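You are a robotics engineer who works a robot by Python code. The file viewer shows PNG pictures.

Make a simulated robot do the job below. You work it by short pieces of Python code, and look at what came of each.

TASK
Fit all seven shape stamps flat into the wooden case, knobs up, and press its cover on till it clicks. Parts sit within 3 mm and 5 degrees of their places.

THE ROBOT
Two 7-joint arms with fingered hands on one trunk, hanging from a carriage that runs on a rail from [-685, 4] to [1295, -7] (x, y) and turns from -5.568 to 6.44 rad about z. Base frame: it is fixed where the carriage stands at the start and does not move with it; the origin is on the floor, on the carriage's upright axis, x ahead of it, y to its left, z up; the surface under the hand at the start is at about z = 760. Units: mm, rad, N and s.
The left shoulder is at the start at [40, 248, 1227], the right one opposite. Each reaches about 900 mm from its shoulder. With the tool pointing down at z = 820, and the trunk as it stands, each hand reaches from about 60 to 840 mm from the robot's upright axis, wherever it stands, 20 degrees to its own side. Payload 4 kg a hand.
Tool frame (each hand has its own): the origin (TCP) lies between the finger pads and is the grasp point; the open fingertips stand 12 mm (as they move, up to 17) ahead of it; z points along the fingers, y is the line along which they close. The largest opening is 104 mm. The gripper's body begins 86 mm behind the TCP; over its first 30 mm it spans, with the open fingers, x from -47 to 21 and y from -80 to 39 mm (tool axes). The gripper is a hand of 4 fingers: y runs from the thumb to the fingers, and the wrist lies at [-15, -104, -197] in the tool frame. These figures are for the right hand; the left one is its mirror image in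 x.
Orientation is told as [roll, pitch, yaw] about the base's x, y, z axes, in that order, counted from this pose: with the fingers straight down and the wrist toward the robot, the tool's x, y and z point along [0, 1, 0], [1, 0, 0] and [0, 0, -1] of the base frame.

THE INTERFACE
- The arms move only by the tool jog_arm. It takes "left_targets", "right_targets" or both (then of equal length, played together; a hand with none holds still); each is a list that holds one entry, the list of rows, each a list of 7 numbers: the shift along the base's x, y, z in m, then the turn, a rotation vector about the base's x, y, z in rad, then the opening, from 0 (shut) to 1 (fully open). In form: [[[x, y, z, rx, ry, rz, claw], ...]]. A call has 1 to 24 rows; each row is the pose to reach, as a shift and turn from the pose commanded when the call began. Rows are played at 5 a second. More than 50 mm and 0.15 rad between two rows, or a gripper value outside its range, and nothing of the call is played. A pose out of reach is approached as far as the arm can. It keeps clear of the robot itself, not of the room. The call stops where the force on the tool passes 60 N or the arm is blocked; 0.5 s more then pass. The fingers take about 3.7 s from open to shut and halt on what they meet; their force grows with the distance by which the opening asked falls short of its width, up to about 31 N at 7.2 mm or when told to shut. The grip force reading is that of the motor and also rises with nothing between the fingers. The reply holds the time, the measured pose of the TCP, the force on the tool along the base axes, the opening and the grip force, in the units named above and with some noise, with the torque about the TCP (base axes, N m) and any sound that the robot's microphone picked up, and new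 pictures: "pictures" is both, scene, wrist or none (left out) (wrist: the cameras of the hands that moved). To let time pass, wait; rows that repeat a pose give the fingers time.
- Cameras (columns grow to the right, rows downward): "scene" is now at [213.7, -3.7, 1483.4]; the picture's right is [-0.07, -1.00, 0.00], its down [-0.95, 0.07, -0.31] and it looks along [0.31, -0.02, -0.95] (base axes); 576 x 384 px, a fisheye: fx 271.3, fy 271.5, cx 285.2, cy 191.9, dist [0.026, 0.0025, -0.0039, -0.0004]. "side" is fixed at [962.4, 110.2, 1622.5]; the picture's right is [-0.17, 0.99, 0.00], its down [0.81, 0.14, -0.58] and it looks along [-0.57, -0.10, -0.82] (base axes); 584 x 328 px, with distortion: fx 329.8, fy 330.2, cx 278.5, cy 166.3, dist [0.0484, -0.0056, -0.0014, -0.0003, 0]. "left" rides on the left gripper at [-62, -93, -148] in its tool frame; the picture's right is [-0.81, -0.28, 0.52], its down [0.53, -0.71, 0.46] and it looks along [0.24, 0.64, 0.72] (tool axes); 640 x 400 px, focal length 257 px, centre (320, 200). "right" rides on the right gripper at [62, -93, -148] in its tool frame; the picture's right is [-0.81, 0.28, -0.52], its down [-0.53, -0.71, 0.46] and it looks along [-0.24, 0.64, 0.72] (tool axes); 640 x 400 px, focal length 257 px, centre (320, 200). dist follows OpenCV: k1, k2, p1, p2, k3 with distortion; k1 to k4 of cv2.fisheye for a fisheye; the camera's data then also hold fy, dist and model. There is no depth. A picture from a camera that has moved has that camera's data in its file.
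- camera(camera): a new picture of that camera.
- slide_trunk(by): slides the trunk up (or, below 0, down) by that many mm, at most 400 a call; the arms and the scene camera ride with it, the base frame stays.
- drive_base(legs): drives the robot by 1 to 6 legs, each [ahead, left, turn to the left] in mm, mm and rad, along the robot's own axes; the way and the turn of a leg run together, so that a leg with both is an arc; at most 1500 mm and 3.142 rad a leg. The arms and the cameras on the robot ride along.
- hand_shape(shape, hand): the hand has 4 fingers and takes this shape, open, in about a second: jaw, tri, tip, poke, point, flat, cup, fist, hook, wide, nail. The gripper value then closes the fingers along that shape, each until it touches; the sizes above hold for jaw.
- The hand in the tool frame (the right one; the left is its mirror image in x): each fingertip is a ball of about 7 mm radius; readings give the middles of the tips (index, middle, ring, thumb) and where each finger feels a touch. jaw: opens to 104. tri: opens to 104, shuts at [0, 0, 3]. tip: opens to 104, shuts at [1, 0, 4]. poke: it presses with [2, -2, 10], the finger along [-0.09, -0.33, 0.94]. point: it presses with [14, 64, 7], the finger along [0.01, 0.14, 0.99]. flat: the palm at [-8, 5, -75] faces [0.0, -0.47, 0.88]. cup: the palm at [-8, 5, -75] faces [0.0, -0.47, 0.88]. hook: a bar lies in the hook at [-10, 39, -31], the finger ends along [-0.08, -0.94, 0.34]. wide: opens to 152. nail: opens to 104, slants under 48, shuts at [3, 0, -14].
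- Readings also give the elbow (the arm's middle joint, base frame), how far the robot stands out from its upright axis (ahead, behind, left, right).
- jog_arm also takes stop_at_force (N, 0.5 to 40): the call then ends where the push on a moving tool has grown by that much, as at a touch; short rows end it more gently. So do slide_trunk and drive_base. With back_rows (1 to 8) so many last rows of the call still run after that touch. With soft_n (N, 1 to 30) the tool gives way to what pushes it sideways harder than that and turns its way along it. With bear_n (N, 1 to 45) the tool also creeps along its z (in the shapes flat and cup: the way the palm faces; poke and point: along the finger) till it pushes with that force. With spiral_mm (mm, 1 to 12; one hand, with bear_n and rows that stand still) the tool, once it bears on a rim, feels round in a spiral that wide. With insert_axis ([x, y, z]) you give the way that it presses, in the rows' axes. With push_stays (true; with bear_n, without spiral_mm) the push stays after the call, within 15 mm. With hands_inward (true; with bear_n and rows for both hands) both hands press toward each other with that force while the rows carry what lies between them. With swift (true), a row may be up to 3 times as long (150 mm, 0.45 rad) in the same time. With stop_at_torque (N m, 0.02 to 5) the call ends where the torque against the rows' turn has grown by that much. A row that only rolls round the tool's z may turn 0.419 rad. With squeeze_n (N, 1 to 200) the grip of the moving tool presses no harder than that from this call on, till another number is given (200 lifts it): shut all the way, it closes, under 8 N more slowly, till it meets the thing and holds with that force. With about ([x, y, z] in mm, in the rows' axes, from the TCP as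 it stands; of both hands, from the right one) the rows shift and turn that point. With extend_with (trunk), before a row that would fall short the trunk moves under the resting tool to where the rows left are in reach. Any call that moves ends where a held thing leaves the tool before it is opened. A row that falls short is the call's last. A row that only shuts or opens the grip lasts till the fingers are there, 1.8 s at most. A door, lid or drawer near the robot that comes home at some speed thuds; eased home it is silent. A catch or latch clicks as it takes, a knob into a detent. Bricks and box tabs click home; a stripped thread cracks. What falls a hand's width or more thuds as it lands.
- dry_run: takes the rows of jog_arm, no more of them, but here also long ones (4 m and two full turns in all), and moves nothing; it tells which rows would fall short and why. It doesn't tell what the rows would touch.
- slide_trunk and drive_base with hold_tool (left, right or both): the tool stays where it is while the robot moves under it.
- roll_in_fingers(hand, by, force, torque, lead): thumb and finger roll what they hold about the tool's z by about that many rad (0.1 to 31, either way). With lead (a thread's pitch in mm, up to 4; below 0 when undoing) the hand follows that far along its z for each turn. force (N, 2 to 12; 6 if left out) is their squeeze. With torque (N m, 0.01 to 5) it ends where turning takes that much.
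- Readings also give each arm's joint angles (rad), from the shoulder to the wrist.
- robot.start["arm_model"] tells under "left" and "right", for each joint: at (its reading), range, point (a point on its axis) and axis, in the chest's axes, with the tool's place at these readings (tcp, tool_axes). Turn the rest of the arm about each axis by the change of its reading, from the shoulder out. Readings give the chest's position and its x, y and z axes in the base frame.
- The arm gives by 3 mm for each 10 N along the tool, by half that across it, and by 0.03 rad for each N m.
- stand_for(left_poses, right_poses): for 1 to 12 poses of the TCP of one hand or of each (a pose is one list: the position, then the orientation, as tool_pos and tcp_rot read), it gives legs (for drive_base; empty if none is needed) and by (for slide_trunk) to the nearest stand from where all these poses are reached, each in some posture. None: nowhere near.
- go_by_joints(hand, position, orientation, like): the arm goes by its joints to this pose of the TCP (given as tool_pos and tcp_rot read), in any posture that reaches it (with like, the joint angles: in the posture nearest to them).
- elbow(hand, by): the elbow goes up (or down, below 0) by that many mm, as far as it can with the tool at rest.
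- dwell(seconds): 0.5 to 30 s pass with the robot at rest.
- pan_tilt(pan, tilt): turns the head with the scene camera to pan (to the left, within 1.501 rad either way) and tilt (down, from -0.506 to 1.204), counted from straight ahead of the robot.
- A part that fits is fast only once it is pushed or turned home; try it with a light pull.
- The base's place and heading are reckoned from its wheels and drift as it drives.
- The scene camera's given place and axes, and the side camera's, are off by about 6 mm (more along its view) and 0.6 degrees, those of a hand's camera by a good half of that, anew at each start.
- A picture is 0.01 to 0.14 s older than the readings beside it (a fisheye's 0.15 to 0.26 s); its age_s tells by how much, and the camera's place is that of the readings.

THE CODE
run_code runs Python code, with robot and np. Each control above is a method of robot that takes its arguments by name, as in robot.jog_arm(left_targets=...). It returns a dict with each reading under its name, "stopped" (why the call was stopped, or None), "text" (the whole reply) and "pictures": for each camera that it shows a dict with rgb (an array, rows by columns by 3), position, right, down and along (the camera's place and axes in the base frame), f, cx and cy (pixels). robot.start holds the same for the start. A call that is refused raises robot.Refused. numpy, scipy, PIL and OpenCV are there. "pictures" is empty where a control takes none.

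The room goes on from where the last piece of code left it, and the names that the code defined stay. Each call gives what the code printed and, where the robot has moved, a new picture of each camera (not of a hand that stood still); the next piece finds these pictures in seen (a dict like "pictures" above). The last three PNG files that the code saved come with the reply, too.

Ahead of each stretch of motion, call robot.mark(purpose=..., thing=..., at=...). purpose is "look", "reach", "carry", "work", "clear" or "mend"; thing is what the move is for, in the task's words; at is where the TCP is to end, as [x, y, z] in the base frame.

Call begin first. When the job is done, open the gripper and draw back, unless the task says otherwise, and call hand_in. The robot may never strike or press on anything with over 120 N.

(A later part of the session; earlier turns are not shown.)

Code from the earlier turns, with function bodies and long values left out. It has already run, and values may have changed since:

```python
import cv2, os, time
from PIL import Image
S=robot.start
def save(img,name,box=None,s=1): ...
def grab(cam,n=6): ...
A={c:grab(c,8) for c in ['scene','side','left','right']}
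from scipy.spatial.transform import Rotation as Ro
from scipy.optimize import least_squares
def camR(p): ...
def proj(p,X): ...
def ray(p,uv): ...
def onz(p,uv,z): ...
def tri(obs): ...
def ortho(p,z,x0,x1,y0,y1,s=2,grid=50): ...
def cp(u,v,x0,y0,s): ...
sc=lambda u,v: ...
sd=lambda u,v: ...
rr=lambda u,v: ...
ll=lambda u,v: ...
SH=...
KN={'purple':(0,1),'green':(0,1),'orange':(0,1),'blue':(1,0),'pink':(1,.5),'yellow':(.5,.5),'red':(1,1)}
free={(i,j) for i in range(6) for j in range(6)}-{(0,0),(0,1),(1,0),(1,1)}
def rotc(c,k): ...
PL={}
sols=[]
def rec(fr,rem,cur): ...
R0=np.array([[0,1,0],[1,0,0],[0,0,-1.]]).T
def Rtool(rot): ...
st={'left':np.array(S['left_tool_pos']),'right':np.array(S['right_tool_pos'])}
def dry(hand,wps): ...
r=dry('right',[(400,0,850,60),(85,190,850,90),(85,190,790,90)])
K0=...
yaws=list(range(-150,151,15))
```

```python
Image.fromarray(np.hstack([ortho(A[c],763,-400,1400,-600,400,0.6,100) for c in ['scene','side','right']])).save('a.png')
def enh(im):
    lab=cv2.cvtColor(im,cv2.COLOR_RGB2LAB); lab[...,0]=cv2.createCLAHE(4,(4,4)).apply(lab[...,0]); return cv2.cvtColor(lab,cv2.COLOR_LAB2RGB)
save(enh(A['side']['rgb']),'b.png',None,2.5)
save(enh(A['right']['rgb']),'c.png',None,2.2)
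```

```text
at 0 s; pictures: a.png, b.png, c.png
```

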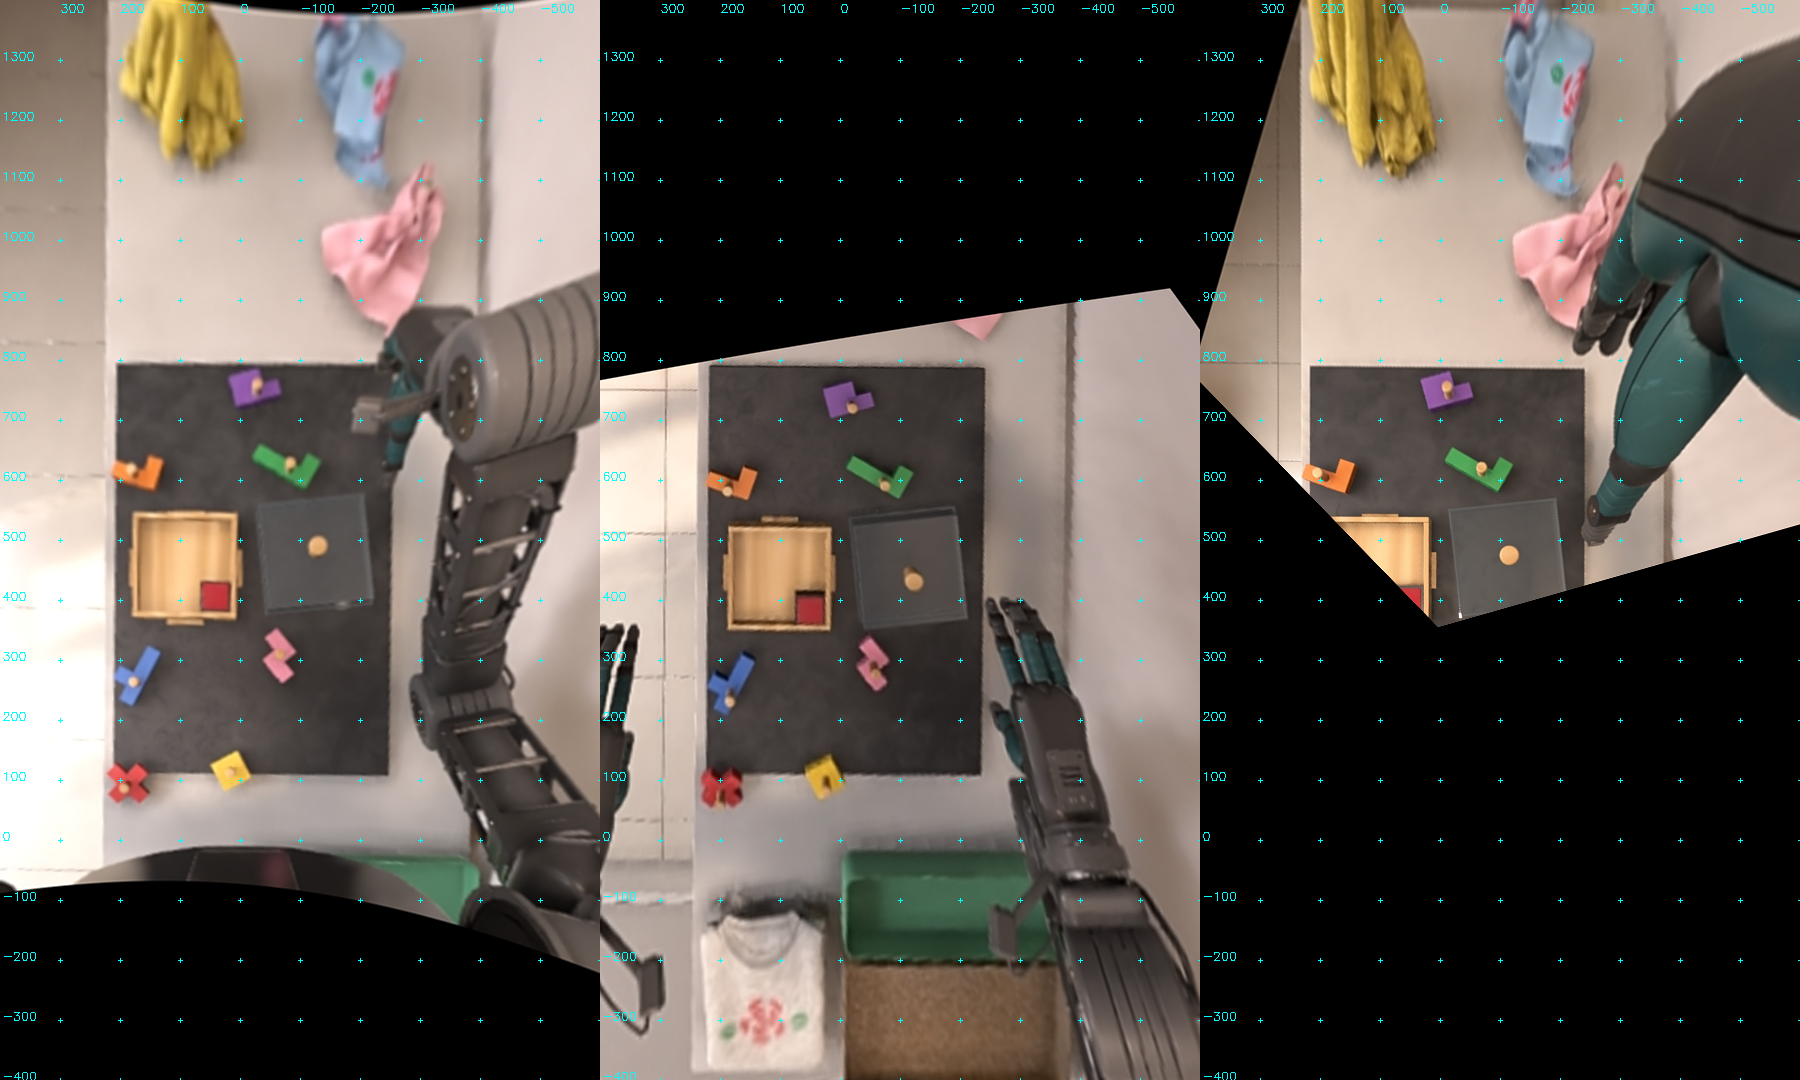

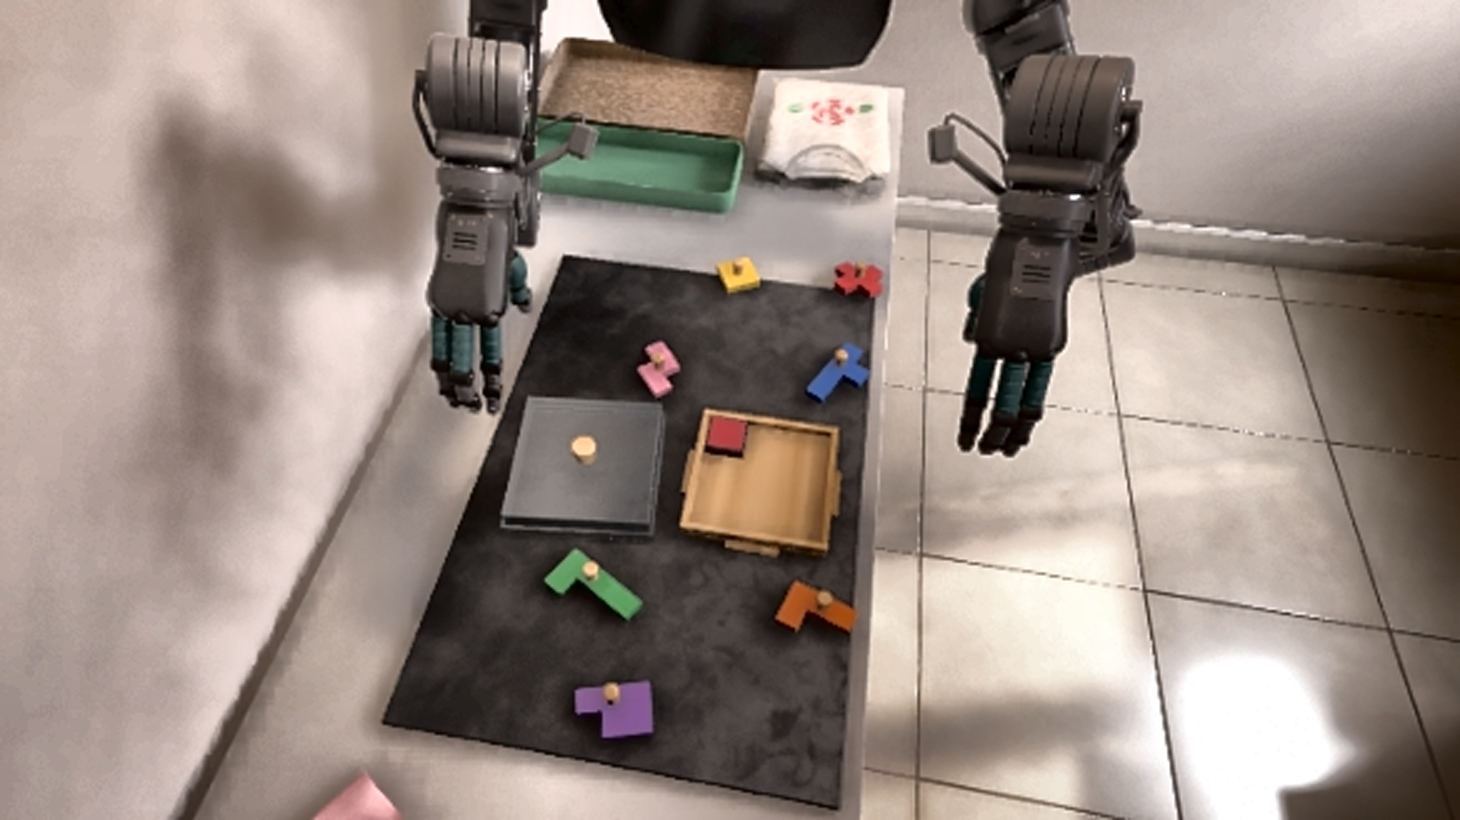

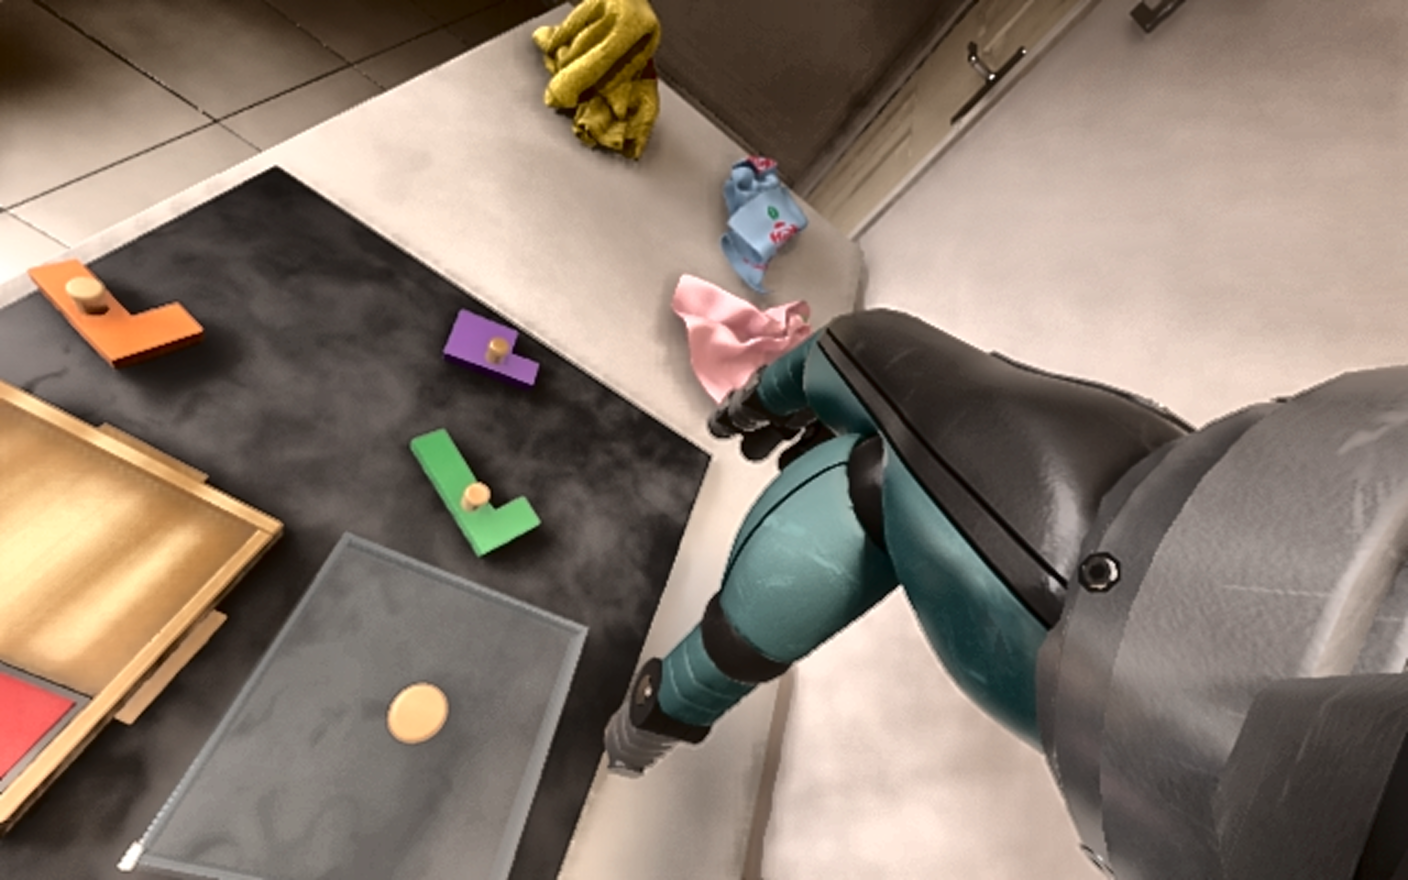

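```python
H='left'
cur=dict(S)
LOG=[]
def upd(r,show=True):
    global cur
    cur={**cur,**{k:v for k,v in r.items() if k!='pictures'}}; LOG.append(cur)
    if show: print('\n'.join(l for l in r['text'].split('\n') if not l.startswith(('right_','chest axes','head','trunk travel'))))
    return r
def pose(): return np.array(cur[H+'_tool_pos'],float),Rtool(cur[H+'_tcp_rot'])
def Ryaw(deg): return Rtool([0,0,np.radians(deg)])
claw=1.0
def plan(ctrl,Rg=None,cl=None,vmax=40,wmax=0.13,rotwin=(0,1),clwin=(0,1),nmin=2):
    # Bezier path from the measured pose through control points, eased at both ends
    p0,Rc=pose(); C=np.array([p0]+[np.array(c,float) for c in ctrl])
    t=np.linspace(0,1,400); B=np.repeat(C[None],400,0)
    while B.shape[1]>1: B=B[:,:-1]*(1-t)[:,None,None]+B[:,1:]*t[:,None,None]
    B=B[:,0]; L=np.r_[0,np.cumsum(np.linalg.norm(np.diff(B,axis=0),axis=1))]
    f=L/L[-1] if L[-1]>1e-6 else t
    rv=np.zeros(3) if Rg is None else Ro.from_matrix(Rg@Rc.T).as_rotvec()
    w=np.clip((f-rotwin[0])/(rotwin[1]-rotwin[0]),0,1)
    cost=np.r_[0,np.cumsum(np.maximum(np.diff(L)/vmax,np.diff(w)*np.linalg.norm(rv)/wmax)+1e-9)]
    n=int(min(24,max(nmin,np.ceil(cost[-1]+ (2 if cost[-1]>1.5 else 0.5)))))
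    v=np.minimum(1,np.minimum(np.arange(1,n+1),np.arange(n,0,-1))/3.0); s=np.cumsum(v)/v.sum()*cost[-1]
    cl=claw if cl is None else cl
    rows=[]
    for si in s:
        ti=np.interp(si,cost,t); P=np.array([np.interp(ti,t,B[:,k]) for k in range(3)])
        ci=np.clip((si/cost[-1]-clwin[0])/(clwin[1]-clwin[0]),0,1)
        rows.append([float(x) for x in (*((P-p0)/1000),*(rv*np.interp(ti,t,w)),claw+(cl-claw)*ci)])
    return rows
def check(rows):
    t=robot.dry_run(**{H+'_targets':[rows]})['text']; print('DRY:',t.split('\n')[0]); return t.startswith('every')
def play(rows,show=True,**kw):
    global claw
    r=robot.jog_arm(**{H+'_targets':[rows]},**kw); claw=rows[-1][6]; return upd(r,show)
V={}
def snap(name,n=6):
    p=grab(H,n); p['tcp'],p['Rt']=pose(); p['tips']=np.array(cur[H+'_fingertips']); p['q']=np.array(cur[H+'_joint angles']); V[name]=p; return p
V['start']=dict(A['left']); V['start']['tcp'],V['start']['Rt']=pose(); V['start']['tips']=np.array(cur['left_fingertips'])
rows=plan([(505,220,970),(535,115,920)],Ryaw(-15),0.6)
print(len(rows)); check(rows)
print(dry('left',[(535,115,920,-15),(590,-30,870,-27),(605,-70,835,-30),(605,-70,788,-30),(605,-70,850,-30),(410,162,850,-90),(410,162,792,-90)])['text'])
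robot.mark(purpose='reach',thing='green L stamp',at=[605,-70,790])
upd(robot.hand_shape(shape='tri',hand='left'))
play(rows)
p=snap('v1'); save(p['rgb'],'a.png',None,2.5)
```

```text
8
DRY: every row is in reach
every row is in reach
left fingertips at the last pose, as now bent (base frame): [[403.0, 103.0, 789.0], [420.0, 102.0, 788.0], [437.0, 101.0, 792.0], [409.0, 220.0, 790.0]]
time_s: 0.9
left_tool_pos: [490.9, 269.7, 1058.1]
left_tcp_rot: [0.001, 0.0, 0.0]
left_wrist_force: [1.4, -0.5, 0.2]
left_wrist_torque: [0.01, 0.01, 0.05]
left_opening: 102.0
left_gripper_force: 0.1
left_shape: tri
left_fingertips: [[-9.2, 58.4, 2.6], [8.8, 59.6, 3.6], [25.1, -7.5, -51.4], [0.2, -59.2, 2.7]]
left_joint angles: [0.459, 0.518, -0.099, 2.246, 0.522, -1.93, 0.414]
left_elbow: [194.6, 403.7, 985.2]
robot x, y, heading: [-2.1, -0.6, 0.001]
stands out: [586.0, 94.0, 481.0, 324.0]
chest position: [0.3, 0.5, 1227.1]
time_s: 3.0
left_tool_pos: [533.5, 114.7, 921.1]
left_tcp_rot: [-0.001, 0.001, -0.259]
left_wrist_force: [0.4, -0.2, -0.7]
left_wrist_torque: [-0.02, 0.02, 0.0]
left_opening: 49.9
left_gripper_force: 0.1
left_shape: tri
left_fingertips: [[-7.9, 31.8, 4.3], [8.7, 34.7, 3.0], [25.0, -6.8, -56.4], [-1.2, -27.9, 3.0]]
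left_joint angles: [0.412, 0.353, -0.503, 1.984, 0.325, -1.531, 0.38]
left_elbow: [188.9, 347.1, 954.5]
left joints allow a turn about the tool's z of: [3.665, -1.222]
robot x, y, heading: [-2.1, -0.6, 0.001]
stands out: [604.0, 94.0, 420.0, 324.0]
chest position: [0.3, 0.5, 1227.3]
at 3 s; pictures: scene, left, side, a.png
```

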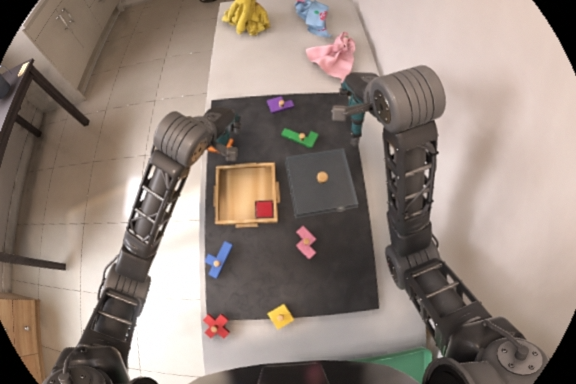

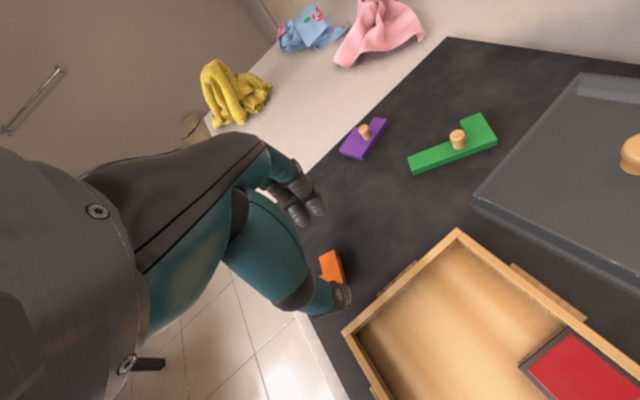

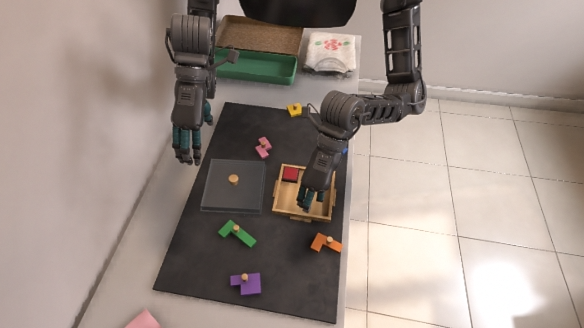

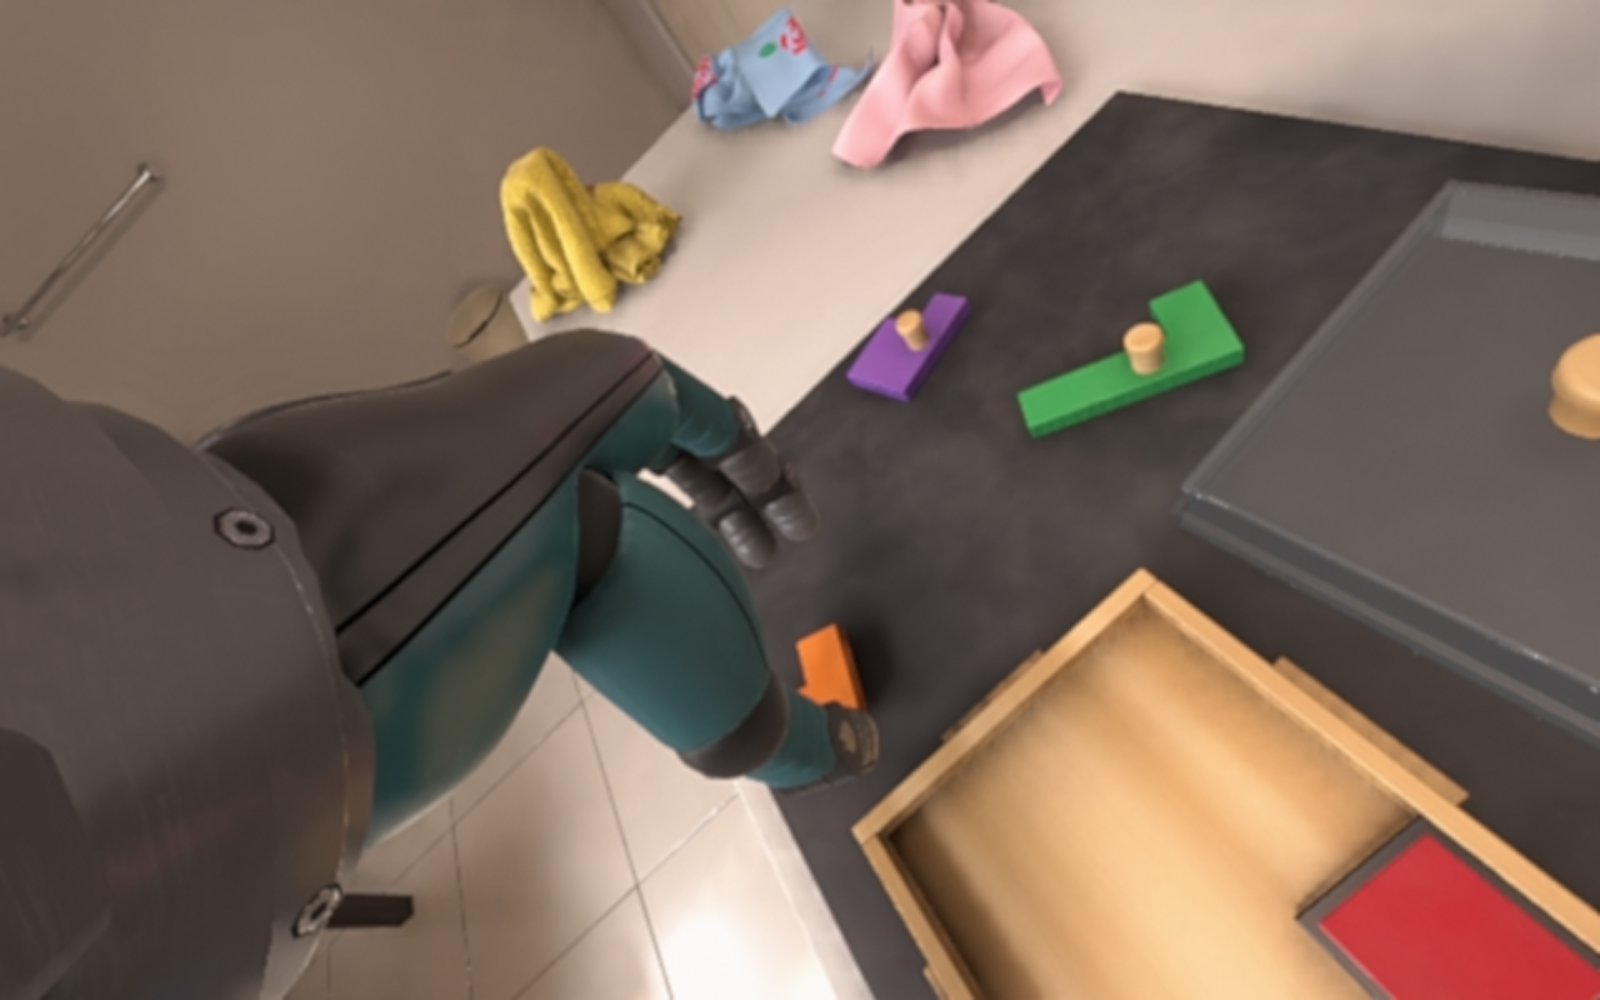

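```python
from scipy.ndimage import map_coordinates, gaussian_filter1d
def outline(cs):
    cs=set(cs); E={}
    for i,j in cs:
        c=[(i-.5,j-.5),(i+.5,j-.5),(i+.5,j+.5),(i-.5,j+.5)]
        for k,nb in enumerate([(i,j-1),(i+1,j),(i,j+1),(i-1,j)]):
            if nb not in cs: E[c[k]]=c[(k+1)%4]
    s=min(E); L=[s]
    while E[L[-1]]!=s: L.append(E[L[-1]])
    L=np.array(L); a=L-np.roll(L,1,0); b=np.roll(L,-1,0)-L
    k=np.abs(a[:,0]*b[:,1]-a[:,1]*b[:,0])>0.5
    inw=np.c_[-a[:,1],a[:,0]]+np.c_[-b[:,1],b[:,0]]
    return L[k],inw[k]
OL={n:outline(SH[n]) for n in SH}
G=dict(c=25.,g=0.4,h=10.,hk=20.,rc=8.,ho=84.5,hi=76.5,hw=18.,pad=22.,padz=-2.,padc=51.)
def poly(n,G): return (OL[n][0]-KN[n])*G['c']+OL[n][1]*G['g']
def oR(q): return Ro.from_rotvec(np.radians([q[4],q[5],0])).as_matrix()@Ro.from_euler('z',q[3],degrees=True).as_matrix()
def seg(P,z,N,m=0.0):
    pts=[];tg=[];ids=[]
    for k in range(len(P)):
        a,b=P[k],P[(k+1)%len(P)]; t=(np.arange(N[k])+1)/(N[k]+1)
        pts.append(np.c_[a+(b-a)*t[:,None],np.full(N[k],z)]); d=(b-a)/np.linalg.norm(b-a); tg.append(np.tile([d[0],d[1],0],(N[k],1))); ids+= [k]*N[k]
    return np.vstack(pts),np.vstack(tg),np.array(ids)
SQ=np.array([[-1,-1],[1,-1],[1,1],[-1,1.]])
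def local(n,G):
    out=[]
    if n in SH:
        P=poly(n,G); N=(np.abs(np.roll(OL[n][0],-1,0)-OL[n][0]).sum(1)*10-1).astype(int)
        out.append(('top',)+seg(P,0,N)); out.append(('bot',)+seg(P,-G['h'],N))
        a=np.arange(20)*np.pi/10; out.append(('cap',np.c_[G['rc']*np.cos(a),G['rc']*np.sin(a),np.full(20,G['hk'])],np.c_[-np.sin(a),np.cos(a),0*a],np.zeros(20,int)))
    elif n=='case':
        out.append(('out',)+seg(SQ*G['ho'],0,[40]*4)); out.append(('in',)+seg(SQ*G['hi'],0,[36]*4))
        out.append(('pad',)+seg(SQ*G['pad']-G['padc'],G['padz'],[12]*4))
    elif n=='mat':
        out.append(('mat',)+seg(SQ*[G['mx'],G['my']],0,[60,40,60,40]))
    return np.vstack([o[1] for o in out]),np.vstack([o[2] for o in out]),np.concatenate([[o[0]]*len(o[1]) for o in out]),np.concatenate([o[3] for o in out])
def world(n,q,G):
    X,T,kd,ids=local(n,G); R=oR(q); return X@R.T+q[:3],T@R.T,kd,ids
def boxes(n,G):
    B=[]
    if n in SH:
        c=G['c']; e=c/2-G['g']-0.15; cs=[np.array(x)-KN[n] for x in SH[n]]
        for a in cs:
            for b in cs:
                if abs(np.abs(a-b).sum()-1)<1e-6 and tuple(a)<tuple(b): B.append((np.r_[a*c-e,-G['h']+.1],np.r_[b*c+e,-.1]))
    elif n=='case':
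        o,i=G['ho']-.1,G['hi']+.1; z0,z1=-G['hw'],-.1
        B=[([-o,-o,z0],[o,-i,z1]),([-o,i,z0],[o,o,z1]),([-o,-o,z0],[-i,o,z1]),([i,-o,z0],[o,o,z1]),([-i,-i,z0],[-i+50,-i+50,G['padz']-.5])]
    return B
def hidden(X,C,O,G,own=None,kd=None):
    hid=np.zeros(len(X),bool)
    for n,q in O.items():
        R=oR(q); x=(X-q[:3])@R; d=(C-q[:3])@R-x; d[np.abs(d)<1e-9]=1e-9
        for lo,hi in boxes(n,G):
            t0=(np.array(lo)-x)/d; t1=(np.array(hi)-x)/d
            hid|=np.maximum(np.minimum(t0,t1).max(1),0)<np.maximum(t0,t1).min(1)
        if n in SH:
            for z in np.linspace(0,G['hk'],8):
                t=(z-x[:,2])/d[:,2]; hh=(t>=-1e-6)&(np.linalg.norm(x[:,:2]+d[:,:2]*t[:,None],axis=1)<G['rc']+2)
                if n==own: hh&=kd!='cap'
                hid|=hh
    return hid
def adj(p,d):
    # camera corrected by a shift and a turn (deg) in its own axes
    p=dict(p); R=camR(p); p['position']=p['position']+R@d[:3]; p['R']=R@Ro.from_rotvec(np.radians(d[3:6])).as_matrix(); return p
def match(p,n,O,G,w=3.,kinds=None,mask=None,thr=4,sepmin=2.5):
    q=O[n]; X,T,kd,ids=world(n,q,G); C=p['position']; up=oR(q)[:,2]
    uv=proj(p,X); t=proj(p,X+T*.5)-uv; t/=np.linalg.norm(t,axis=1)[:,None]; nr=np.c_[-t[:,1],t[:,0]]
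    out=np.cross(T,up); nr*=np.sign(((proj(p,X+out*.5)-uv)*nr).sum(1))[:,None]
    facing=((C-X)*out).sum(1)>0
    hgt,wid=p['rgb'].shape[:2]
    ok=((X-C)@p['along']>30)&(uv[:,0]>4)&(uv[:,0]<wid-5)&(uv[:,1]>4)&(uv[:,1]<hgt-5)&~hidden(X,C,O,G,n,kd)
    sep=np.abs(((proj(p,X-up*G['h'])-uv)*nr).sum(1))
    ok&=~((kd=='bot')&(~facing|(sep<sepmin)))&~(((kd=='top')|(kd=='out'))&facing&(sep<sepmin)&(sep>.4))&~((kd=='cap')&facing)
    if kinds: ok&=np.isin(kd,kinds)
    if mask is None: mask=p.get('mask')
    if mask is not None: ok&=mask[np.clip(uv[:,1].round().astype(int),0,hgt-1),np.clip(uv[:,0].round().astype(int),0,wid-1)]==0
    idx=np.where(ok)[0]
    if len(idx)==0: return idx,np.zeros((0,2)),np.zeros((0,2))
    s=np.arange(-w-2,w+2.01,.2); pts=uv[idx,None]+nr[idx,None]*s[None,:,None]
    if 'sp' not in p:
        from scipy.ndimage import spline_filter
        p['sp']=[spline_filter(p['f32'][...,k].astype(float)) for k in range(3)]
    I=np.stack([map_coordinates(p['sp'][k],[pts[...,1],pts[...,0]],prefilter=False,mode='nearest') for k in range(3)],-1)
    D=gaussian_filter1d(I,2,axis=1,order=1)/.2; g=np.linalg.norm(D,axis=2); lum=D.sum(2)
    k_=kd[idx][:,None]
    g=np.where(((k_=='out')&(lum>0))|((k_=='in')&(lum<0))|((k_=='cap')&(lum>0))|((k_=='mat')&(lum<0))|((k_=='top')&facing[idx][:,None]&(lum>0)),0,g)
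    pk=np.zeros_like(g,bool); pk[:,1:-1]=(g[:,1:-1]>g[:,:-2])&(g[:,1:-1]>=g[:,2:]); pk&=(np.abs(s)<=w)&(g>thr)
    sc_=np.where(pk,np.sqrt(g)*np.exp(-.5*(s/(w*.7))**2),0); j=np.clip(sc_.argmax(1),1,len(s)-2); good=sc_.max(1)>0
    r=np.arange(len(idx)); a,b,c=g[r,j-1],g[r,j],g[r,j+1]; off=s[j]+.2*np.clip(.5*(a-c)/(a-2*b+c-1e-9),-1,1)
    return idx[good],(uv[idx]+nr[idx]*off[:,None])[good],nr[idx][good]
def overlay(p,O,G,name,box=None,s=4,M=None,names=None):
    box=box or (0,0,p['rgb'].shape[1],p['rgb'].shape[0])
    im=cv2.resize(p['rgb'][box[1]:box[3],box[0]:box[2]],None,fx=s,fy=s,interpolation=cv2.INTER_CUBIC)
    f=lambda u:tuple(int(round(x*16)) for x in (u-box[:2]+.5)*s-.5)
    for n in names or O:
        X,T,kd,ids=world(n,O[n],G); v=~hidden(X,p['position'],O,G,n,kd)&((X-p['position'])@p['along']>30)
        for u in proj(p,X[v]):
            if np.abs(u).max()<2000: cv2.circle(im,f(u),20,(0,255,255),-1,cv2.LINE_AA,4)
    for m in M or []:
        for u in m[1]: cv2.circle(im,f(u),16,(255,0,255),-1,cv2.LINE_AA,4)
    if name: Image.fromarray(im).save(name)
    return im
G.update(mx=336.,my=227.)
O={'case':[448,99,783,-.4],'green':[605,-69.5,777,-30.5],'orange':[597.5,182.5,777,-18.7],'purple':[729,-17,777,16],'blue':[259,183,777,-28.6],'pink':[303,-56,777,39],'yellow':[113,25,777,30],'red':[89,192,777,45],'mat':[447,-11,766,-.4]}
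O={n:np.array(v+[0,0],float) for n,v in O.items()}
def handmask(p,grow=0):
    m=np.zeros((400,640),np.uint8)
    cv2.fillPoly(m,[np.array([(0,140),(80,170),(100,155),(240,126),(268,138),(300,156),(315,180),(300,235),(315,275),(300,315),(275,312),(222,268),(150,340),(135,400),(0,400)])],255)
    tp=proj(p,p['tips']@p['Rt'].T+p['tcp'])
    for b,t,r in [((292,172),tp[0],16),((272,190),tp[1],16),((280,262),tp[3],22)]:
        cv2.line(m,b,tuple(int(x) for x in t),255,2*(r+grow))
    return m
for k in V: V[k]['mask']=handmask(V[k])
DC={'left':np.zeros(6),'right':np.zeros(6),'scene':np.zeros(6),'side':np.zeros(6)}
# rough alignment of the fixed cameras from the knob tops
for cam,f,obs in [('scene',sc,{'green':(488,223),'orange':(145,260),'purple':(405,90),'blue':(146,734),'pink':(505,645),'yellow':(402,950),'red':(136,997)}),('side',sd,{'green':(331,687),'orange':(798,745),'purple':(373,932),'blue':(833,259),'pink':(465,266),'yellow':(627,75),'red':(871,84)})]:
    r=least_squares(lambda d:np.r_[np.concatenate([proj(adj(A[cam],d),O[n][:3]+[0,0,20])-f(*u)[1] for n,u in obs.items()])/.5,d[:3]/5,d[3:]/.5],np.zeros(6)); DC[cam]=r.x; print(cam,r.x.round(2),(r.fun[:14]*.5).round(1))
overlay(adj(A['scene'],DC['scene']),O,G,'a.png',(190,85,390,345),4);overlay(adj(A['side'],DC['side']),O,G,'b.png',(170,90,380,310),5);overlay(V['v1'],O,G,'c.png',(300,90,640,400),3.5);
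```

```text
scene [-2.3  -0.74 -2.74 -0.34 -0.52  0.1 ] [-0.1  0.2 -0.1 -0.2  0.   0.4 -1.3 -0.3  0.8 -0.3 -0.2  0.5  0.9 -0.3]
side [-1.56  2.62 -3.86  0.25 -0.02 -0.01] [ 0.  -0.  -0.3  0.4  0.1 -0.2  1.1  0.5 -0.3  0.   0.2  0.2 -0.8 -0.9]
at 3 s; pictures: a.png, b.png, c.png
```

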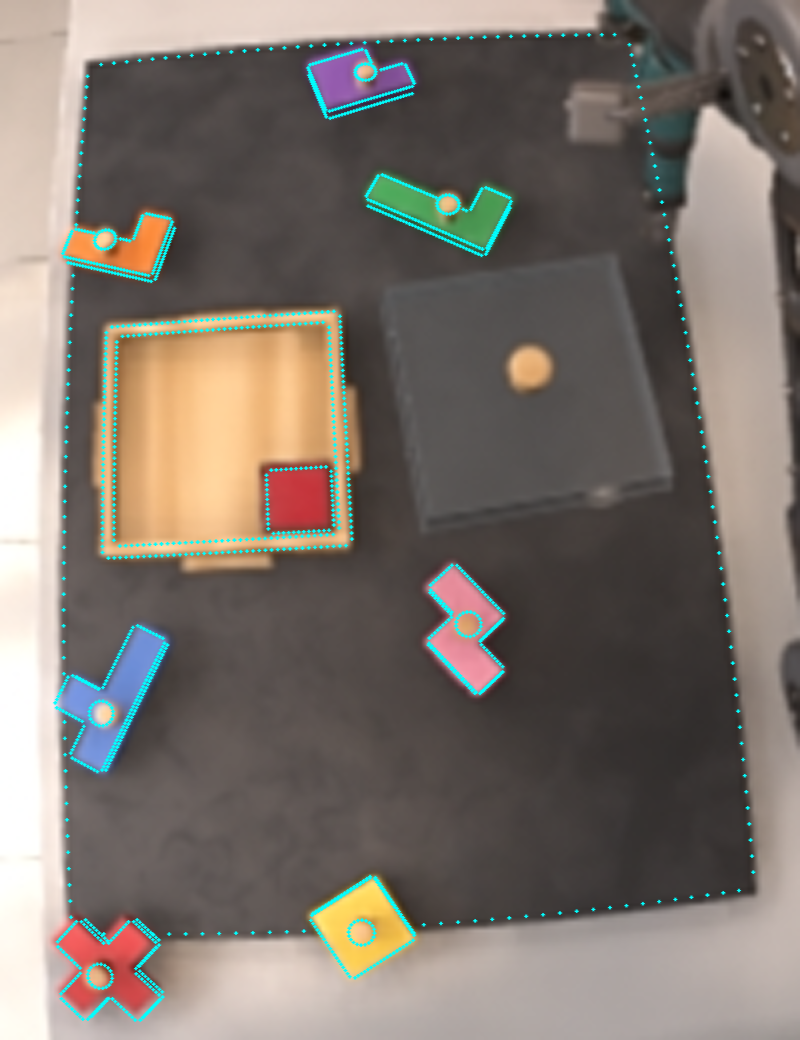

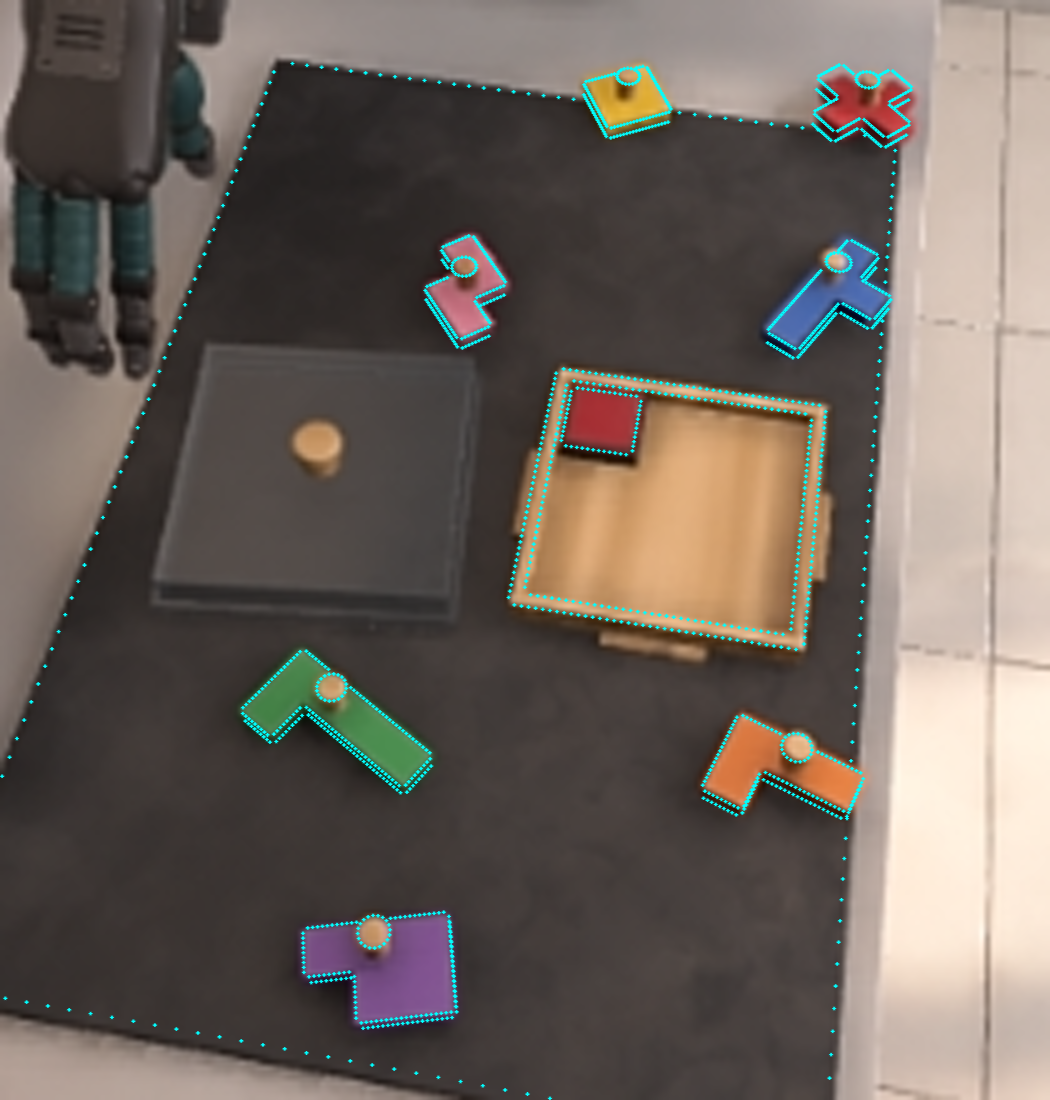

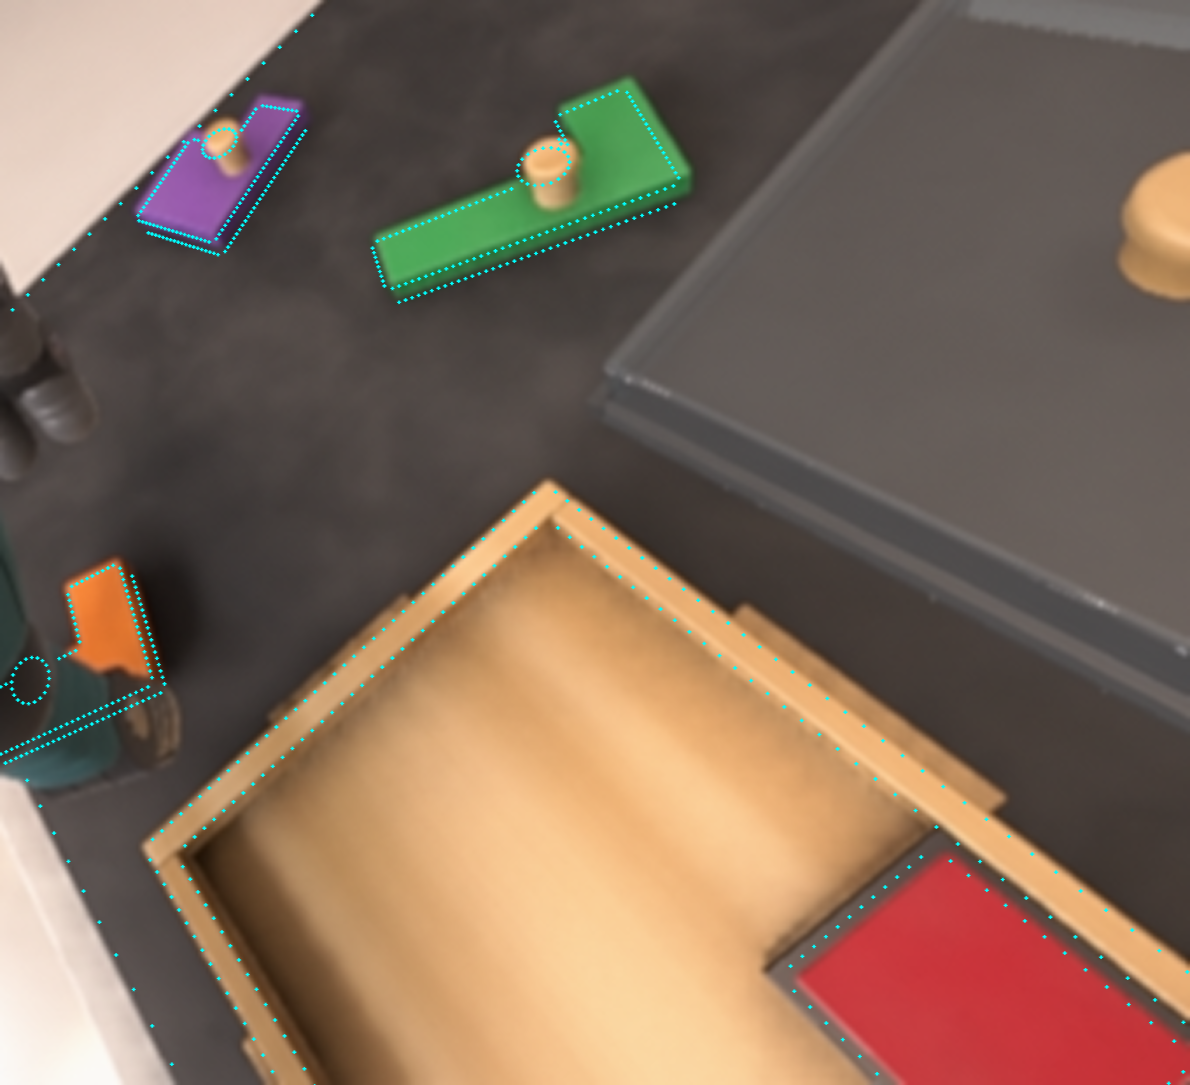

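```python
def adj(p,d):
    p=dict(p); R=p['R'] if 'R' in p else camR(p); p['position']=p['position']+R@d[:3]; p['R']=R@Ro.from_rotvec(np.radians(d[3:6])).as_matrix()
    if len(d)>6:
        s=1+d[6]/100; p['fy']=p.get('fy',p['f'])*s; p['f']=p['f']*s
        if 'model' not in p: p['model']='radial'; p['dist']=np.array([d[7]/100,0,0,0,0])
    return p
from scipy.ndimage import spline_filter
def prep(p): p['sp']=[spline_filter(p['f32'][...,k].astype(float)) for k in range(3)]
for p in list(A.values())+list(V.values()): prep(p)
m=np.zeros((384,576),np.uint8); m[60:150,328:]=255; A['scene']['mask']=m
m=np.zeros((328,584),np.uint8); m[:170,:218]=255; A['side']['mask']=m
m=np.zeros((400,640),np.uint8); m[270:360,265:]=255; m[:205,316:]=255; A['right']['mask']=m
for c in DC: DC[c]=np.r_[DC[c][:6],0,0]
G['pad']=21.
def BA(views,O,G,DC,gfree,ws=(4,2.5,2),vsig=(0.3,0.05),verbose=True):
    O={n:q.copy() for n,q in O.items()}; G=dict(G); DC={c:d.copy() for c,d in DC.items()}; DV=[np.zeros(6) for v in views]
    names=sorted({n for v in views for n in v[2]}); cams=sorted({v[1] for v in views})
    def unpack(x):
        k=0; O2=dict(O);G2=dict(G);D2=dict(DC)
        for g in gfree: G2[g]=x[k];k+=1
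        zt,zc=x[k:k+2];k+=2
        for n in names: O2[n]=np.array([x[k],x[k+1],zt+(G2['h'] if n in SH else zc if n=='case' else 0),x[k+2],0,0]);k+=3
        for c in cams: D2[c]=x[k:k+8];k+=8
        return O2,G2,D2,x[k:].reshape(-1,6)
    x=np.r_[[G[g] for g in gfree],O['mat'][2],O['case'][2]-O['mat'][2],np.concatenate([O[n][[0,1,3]] for n in names]),np.concatenate([DC[c] for c in cams]),np.concatenate(DV)]
    for w in ws:
        O,G,DC,DV=unpack(x); M=[]
        for vi,(p,c,ns) in enumerate(views):
            pa=adj(adj(p,DV[vi]),DC[c])
            for n in ns:
                m=match(pa,n,{k:O[k] for k in ns},G,w,kinds=['top','bot','cap','out','in','pad','mat'] if c in('left','right') else ['top','out','mat'])
                if len(m[0])>3: M.append((vi,n,m))
        def res(x,split=False):
            O2,G2,D2,DV2=unpack(x); W={n:world(n,O2[n],G2)[0] for n in names}; PA=[adj(adj(v[0],DV2[i]),D2[v[1]]) for i,v in enumerate(views)]
            R=[((proj(PA[vi],W[n][m[0]])-m[1])*m[2]).sum(1) for vi,n,m in M]
            if split: return R
            r=np.concatenate([np.sign(r)*np.sqrt(np.log1p((r/.4)**2))*(.5 if views[mm[0]][1] in('left','right') else .25) for r,mm in zip(R,M)])
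            pr=[D2[c]/(np.array([2.5,2.5,3,.3,.3,.3,.5,.5]) if c in('left','right') else np.array([4,4,7,.5,.5,.5,.3,.3])) for c in cams]
            return np.r_[r,np.concatenate(pr),(DV2/np.repeat(vsig,3)).ravel()]
        r=least_squares(res,x,max_nfev=12,x_scale='jac'); x=r.x
    O,G,DC,DV=unpack(x)
    if verbose:
        sdv=np.sqrt(np.diag(np.linalg.pinv(r.jac.T@r.jac)))
        print({g:(round(G[g],2),round(sdv[i],2)) for i,g in enumerate(gfree)}); print('sd z',sdv[len(gfree):len(gfree)+5].round(2))
        for n in names: print(n,O[n][:4].round(2))
        for c in cams: print(c,DC[c].round(2))
        print(DV.round(2))
        print([(vi,n,len(rr_),round(float(np.median(np.abs(rr_))),2)) for (vi,n,m),rr_ in zip(M,res(x,True))])
    return O,G,DC,DV,M
np.set_printoptions(suppress=True,linewidth=160,legacy='1.25') if int(np.__version__[0])>=2 else np.set_printoptions(suppress=True,linewidth=160)
ALL=list(O)
views=[(A['scene'],'scene',ALL),(A['side'],'side',ALL),(A['right'],'right',ALL),(V['start'],'left',ALL),(V['v1'],'left',ALL)]
t=time.time()
O,G,DC,DV,M=BA(views,O,G,DC,['c','g','h','hk','rc','ho','hi','pad','padz','padc','mx','my']); print(time.time()-t)
overlay(adj(adj(V['v1'],DV[4]),DC['left']),O,G,'c.png',(300,90,640,400),3.5,M=[m for vi,n,m in M if vi==4]);
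```

```text
{'c': (25.16, 0.14), 'g': (0.11, 0.11), 'h': (9.98, 0.22), 'hk': (20.1, 0.56), 'rc': (7.81, 0.3), 'ho': (84.24, 0.29), 'hi': (76.13, 0.26), 'pad': (21.27, 0.14), 'padz': (1.01, 0.71), 'padc': (51.03, 0.23), 'mx': (338.26, 1.39), 'my': (228.82, 0.89)}
sd z [2.57 0.66 1.95 1.81 1.18]
blue [255.23 178.08 779.62 -28.12]
case [445.69  98.38 785.11  -0.31]
green [602.62 -71.48 779.62 -29.82]
mat [443.13 -10.99 769.64  -0.33]
orange [594.12 182.11 779.62 -18.83]
pink [299.71 -55.86 779.62  39.07]
purple [727.9  -18.24 779.62  15.7 ]
red [ 90.34 190.82 779.62  47.81]
yellow [111.19  22.69 779.62  28.56]
left [ 0.6   2.59  1.99  0.09  0.04 -0.36 -0.77 -0.37]
right [ 1.47  1.24 -4.08 -0.1   0.12 -0.01 -0.14 -0.48]
scene [-0.62  0.99 -2.81 -0.39 -0.56 -0.01 -0.05 -0.  ]
side [-1.9   0.57 -1.94  0.31 -0.06 -0.05 -0.03 -0.  ]
[[-0.    0.01 -0.01 -0.   -0.01 -0.  ]
 [-0.01  0.   -0.    0.   -0.   -0.  ]
 [ 0.02  0.02 -0.04 -0.    0.   -0.  ]
 [ 0.09 -0.14 -0.07  0.04  0.02 -0.01]
 [-0.09  0.18  0.09 -0.04 -0.01 -0.  ]]
[(0, 'case', 114, 0.3), (0, 'green', 48, 0.15), (0, 'orange', 38, 0.14), (0, 'purple', 43, 0.09), (0, 'blue', 73, 0.13), (0, 'pink', 83, 0.11), (0, 'yellow', 76, 0.1), (0, 'red', 71, 0.19), (0, 'mat', 163, 0.19), (1, 'case', 120, 0.13), (1, 'green', 52, 0.1), (1, 'orange', 53, 0.08), (1, 'purple', 60, 0.1), (1, 'blue', 49, 0.06), (1, 'pink', 44, 0.13), (1, 'yellow', 31, 0.11), (1, 'red', 45, 0.86), (1, 'mat', 132, 0.21), (2, 'case', 115, 0.12), (2, 'green', 60, 0.12), (2, 'orange', 89, 0.13), (2, 'purple', 133, 0.14), (2, 'mat', 71, 0.28), (3, 'case', 201, 0.15), (3, 'green', 144, 0.08), (3, 'orange', 67, 0.09), (3, 'purple', 134, 0.11), (3, 'mat', 81, 0.12), (4, 'case', 192, 0.13), (4, 'green', 146, 0.08), (4, 'orange', 27, 0.08), (4, 'purple', 133, 0.2),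 (4, 'mat', 60, 0.26)]
14.632543802261353
at 3 s; pictures: c.png
```

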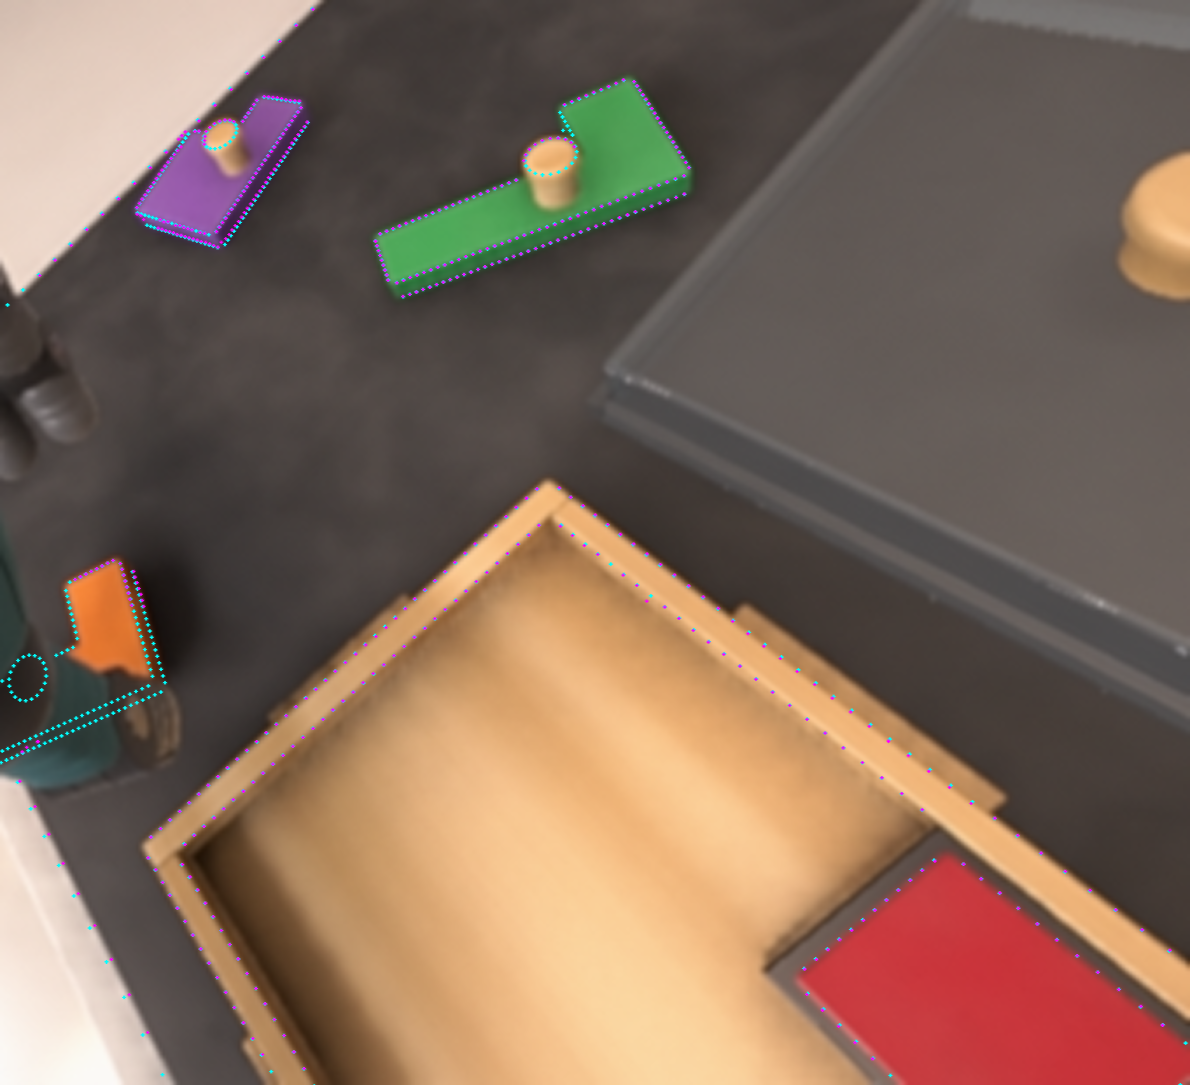

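```python
rows=plan([(590,-40,890),(603,-71,860),(603,-71,822)],Ryaw(-30),0.5,rotwin=(0,.7),clwin=(0,.6))
print(len(rows))
if check(rows):
    play(rows)
    p=snap('g0'); p['mask']=handmask(p); prep(p)
    overlay(adj(p,DC['left']),O,G,'a.png',(220,150,460,370),5)
```

```text
8
DRY: every row is in reach
time_s: 5.3
left_tool_pos: [605.2, -71.6, 820.8]
left_tcp_rot: [0.0, 0.003, -0.525]
left_wrist_force: [0.2, -0.1, 0.7]
left_wrist_torque: [0.0, 0.04, 0.0]
left_opening: 52.4
left_gripper_force: 0.2
left_shape: tri
left_fingertips: [[-8.1, 33.2, 3.2], [8.9, 33.0, 4.0], [24.8, -6.4, -55.2], [-0.4, -34.0, 3.1]]
left_joint angles: [0.716, 0.042, -0.88, 1.258, 0.367, -1.098, 0.325]
left_elbow: [268.1, 239.2, 992.4]
left joints allow a turn about the tool's z of: [1.222, -1.222]
robot x, y, heading: [-2.1, -0.6, 0.001]
stands out: [671.0, 94.0, 320.0, 324.0]
chest position: [0.3, 0.5, 1227.3]
at 5 s; pictures: scene, left, side, a.png
```

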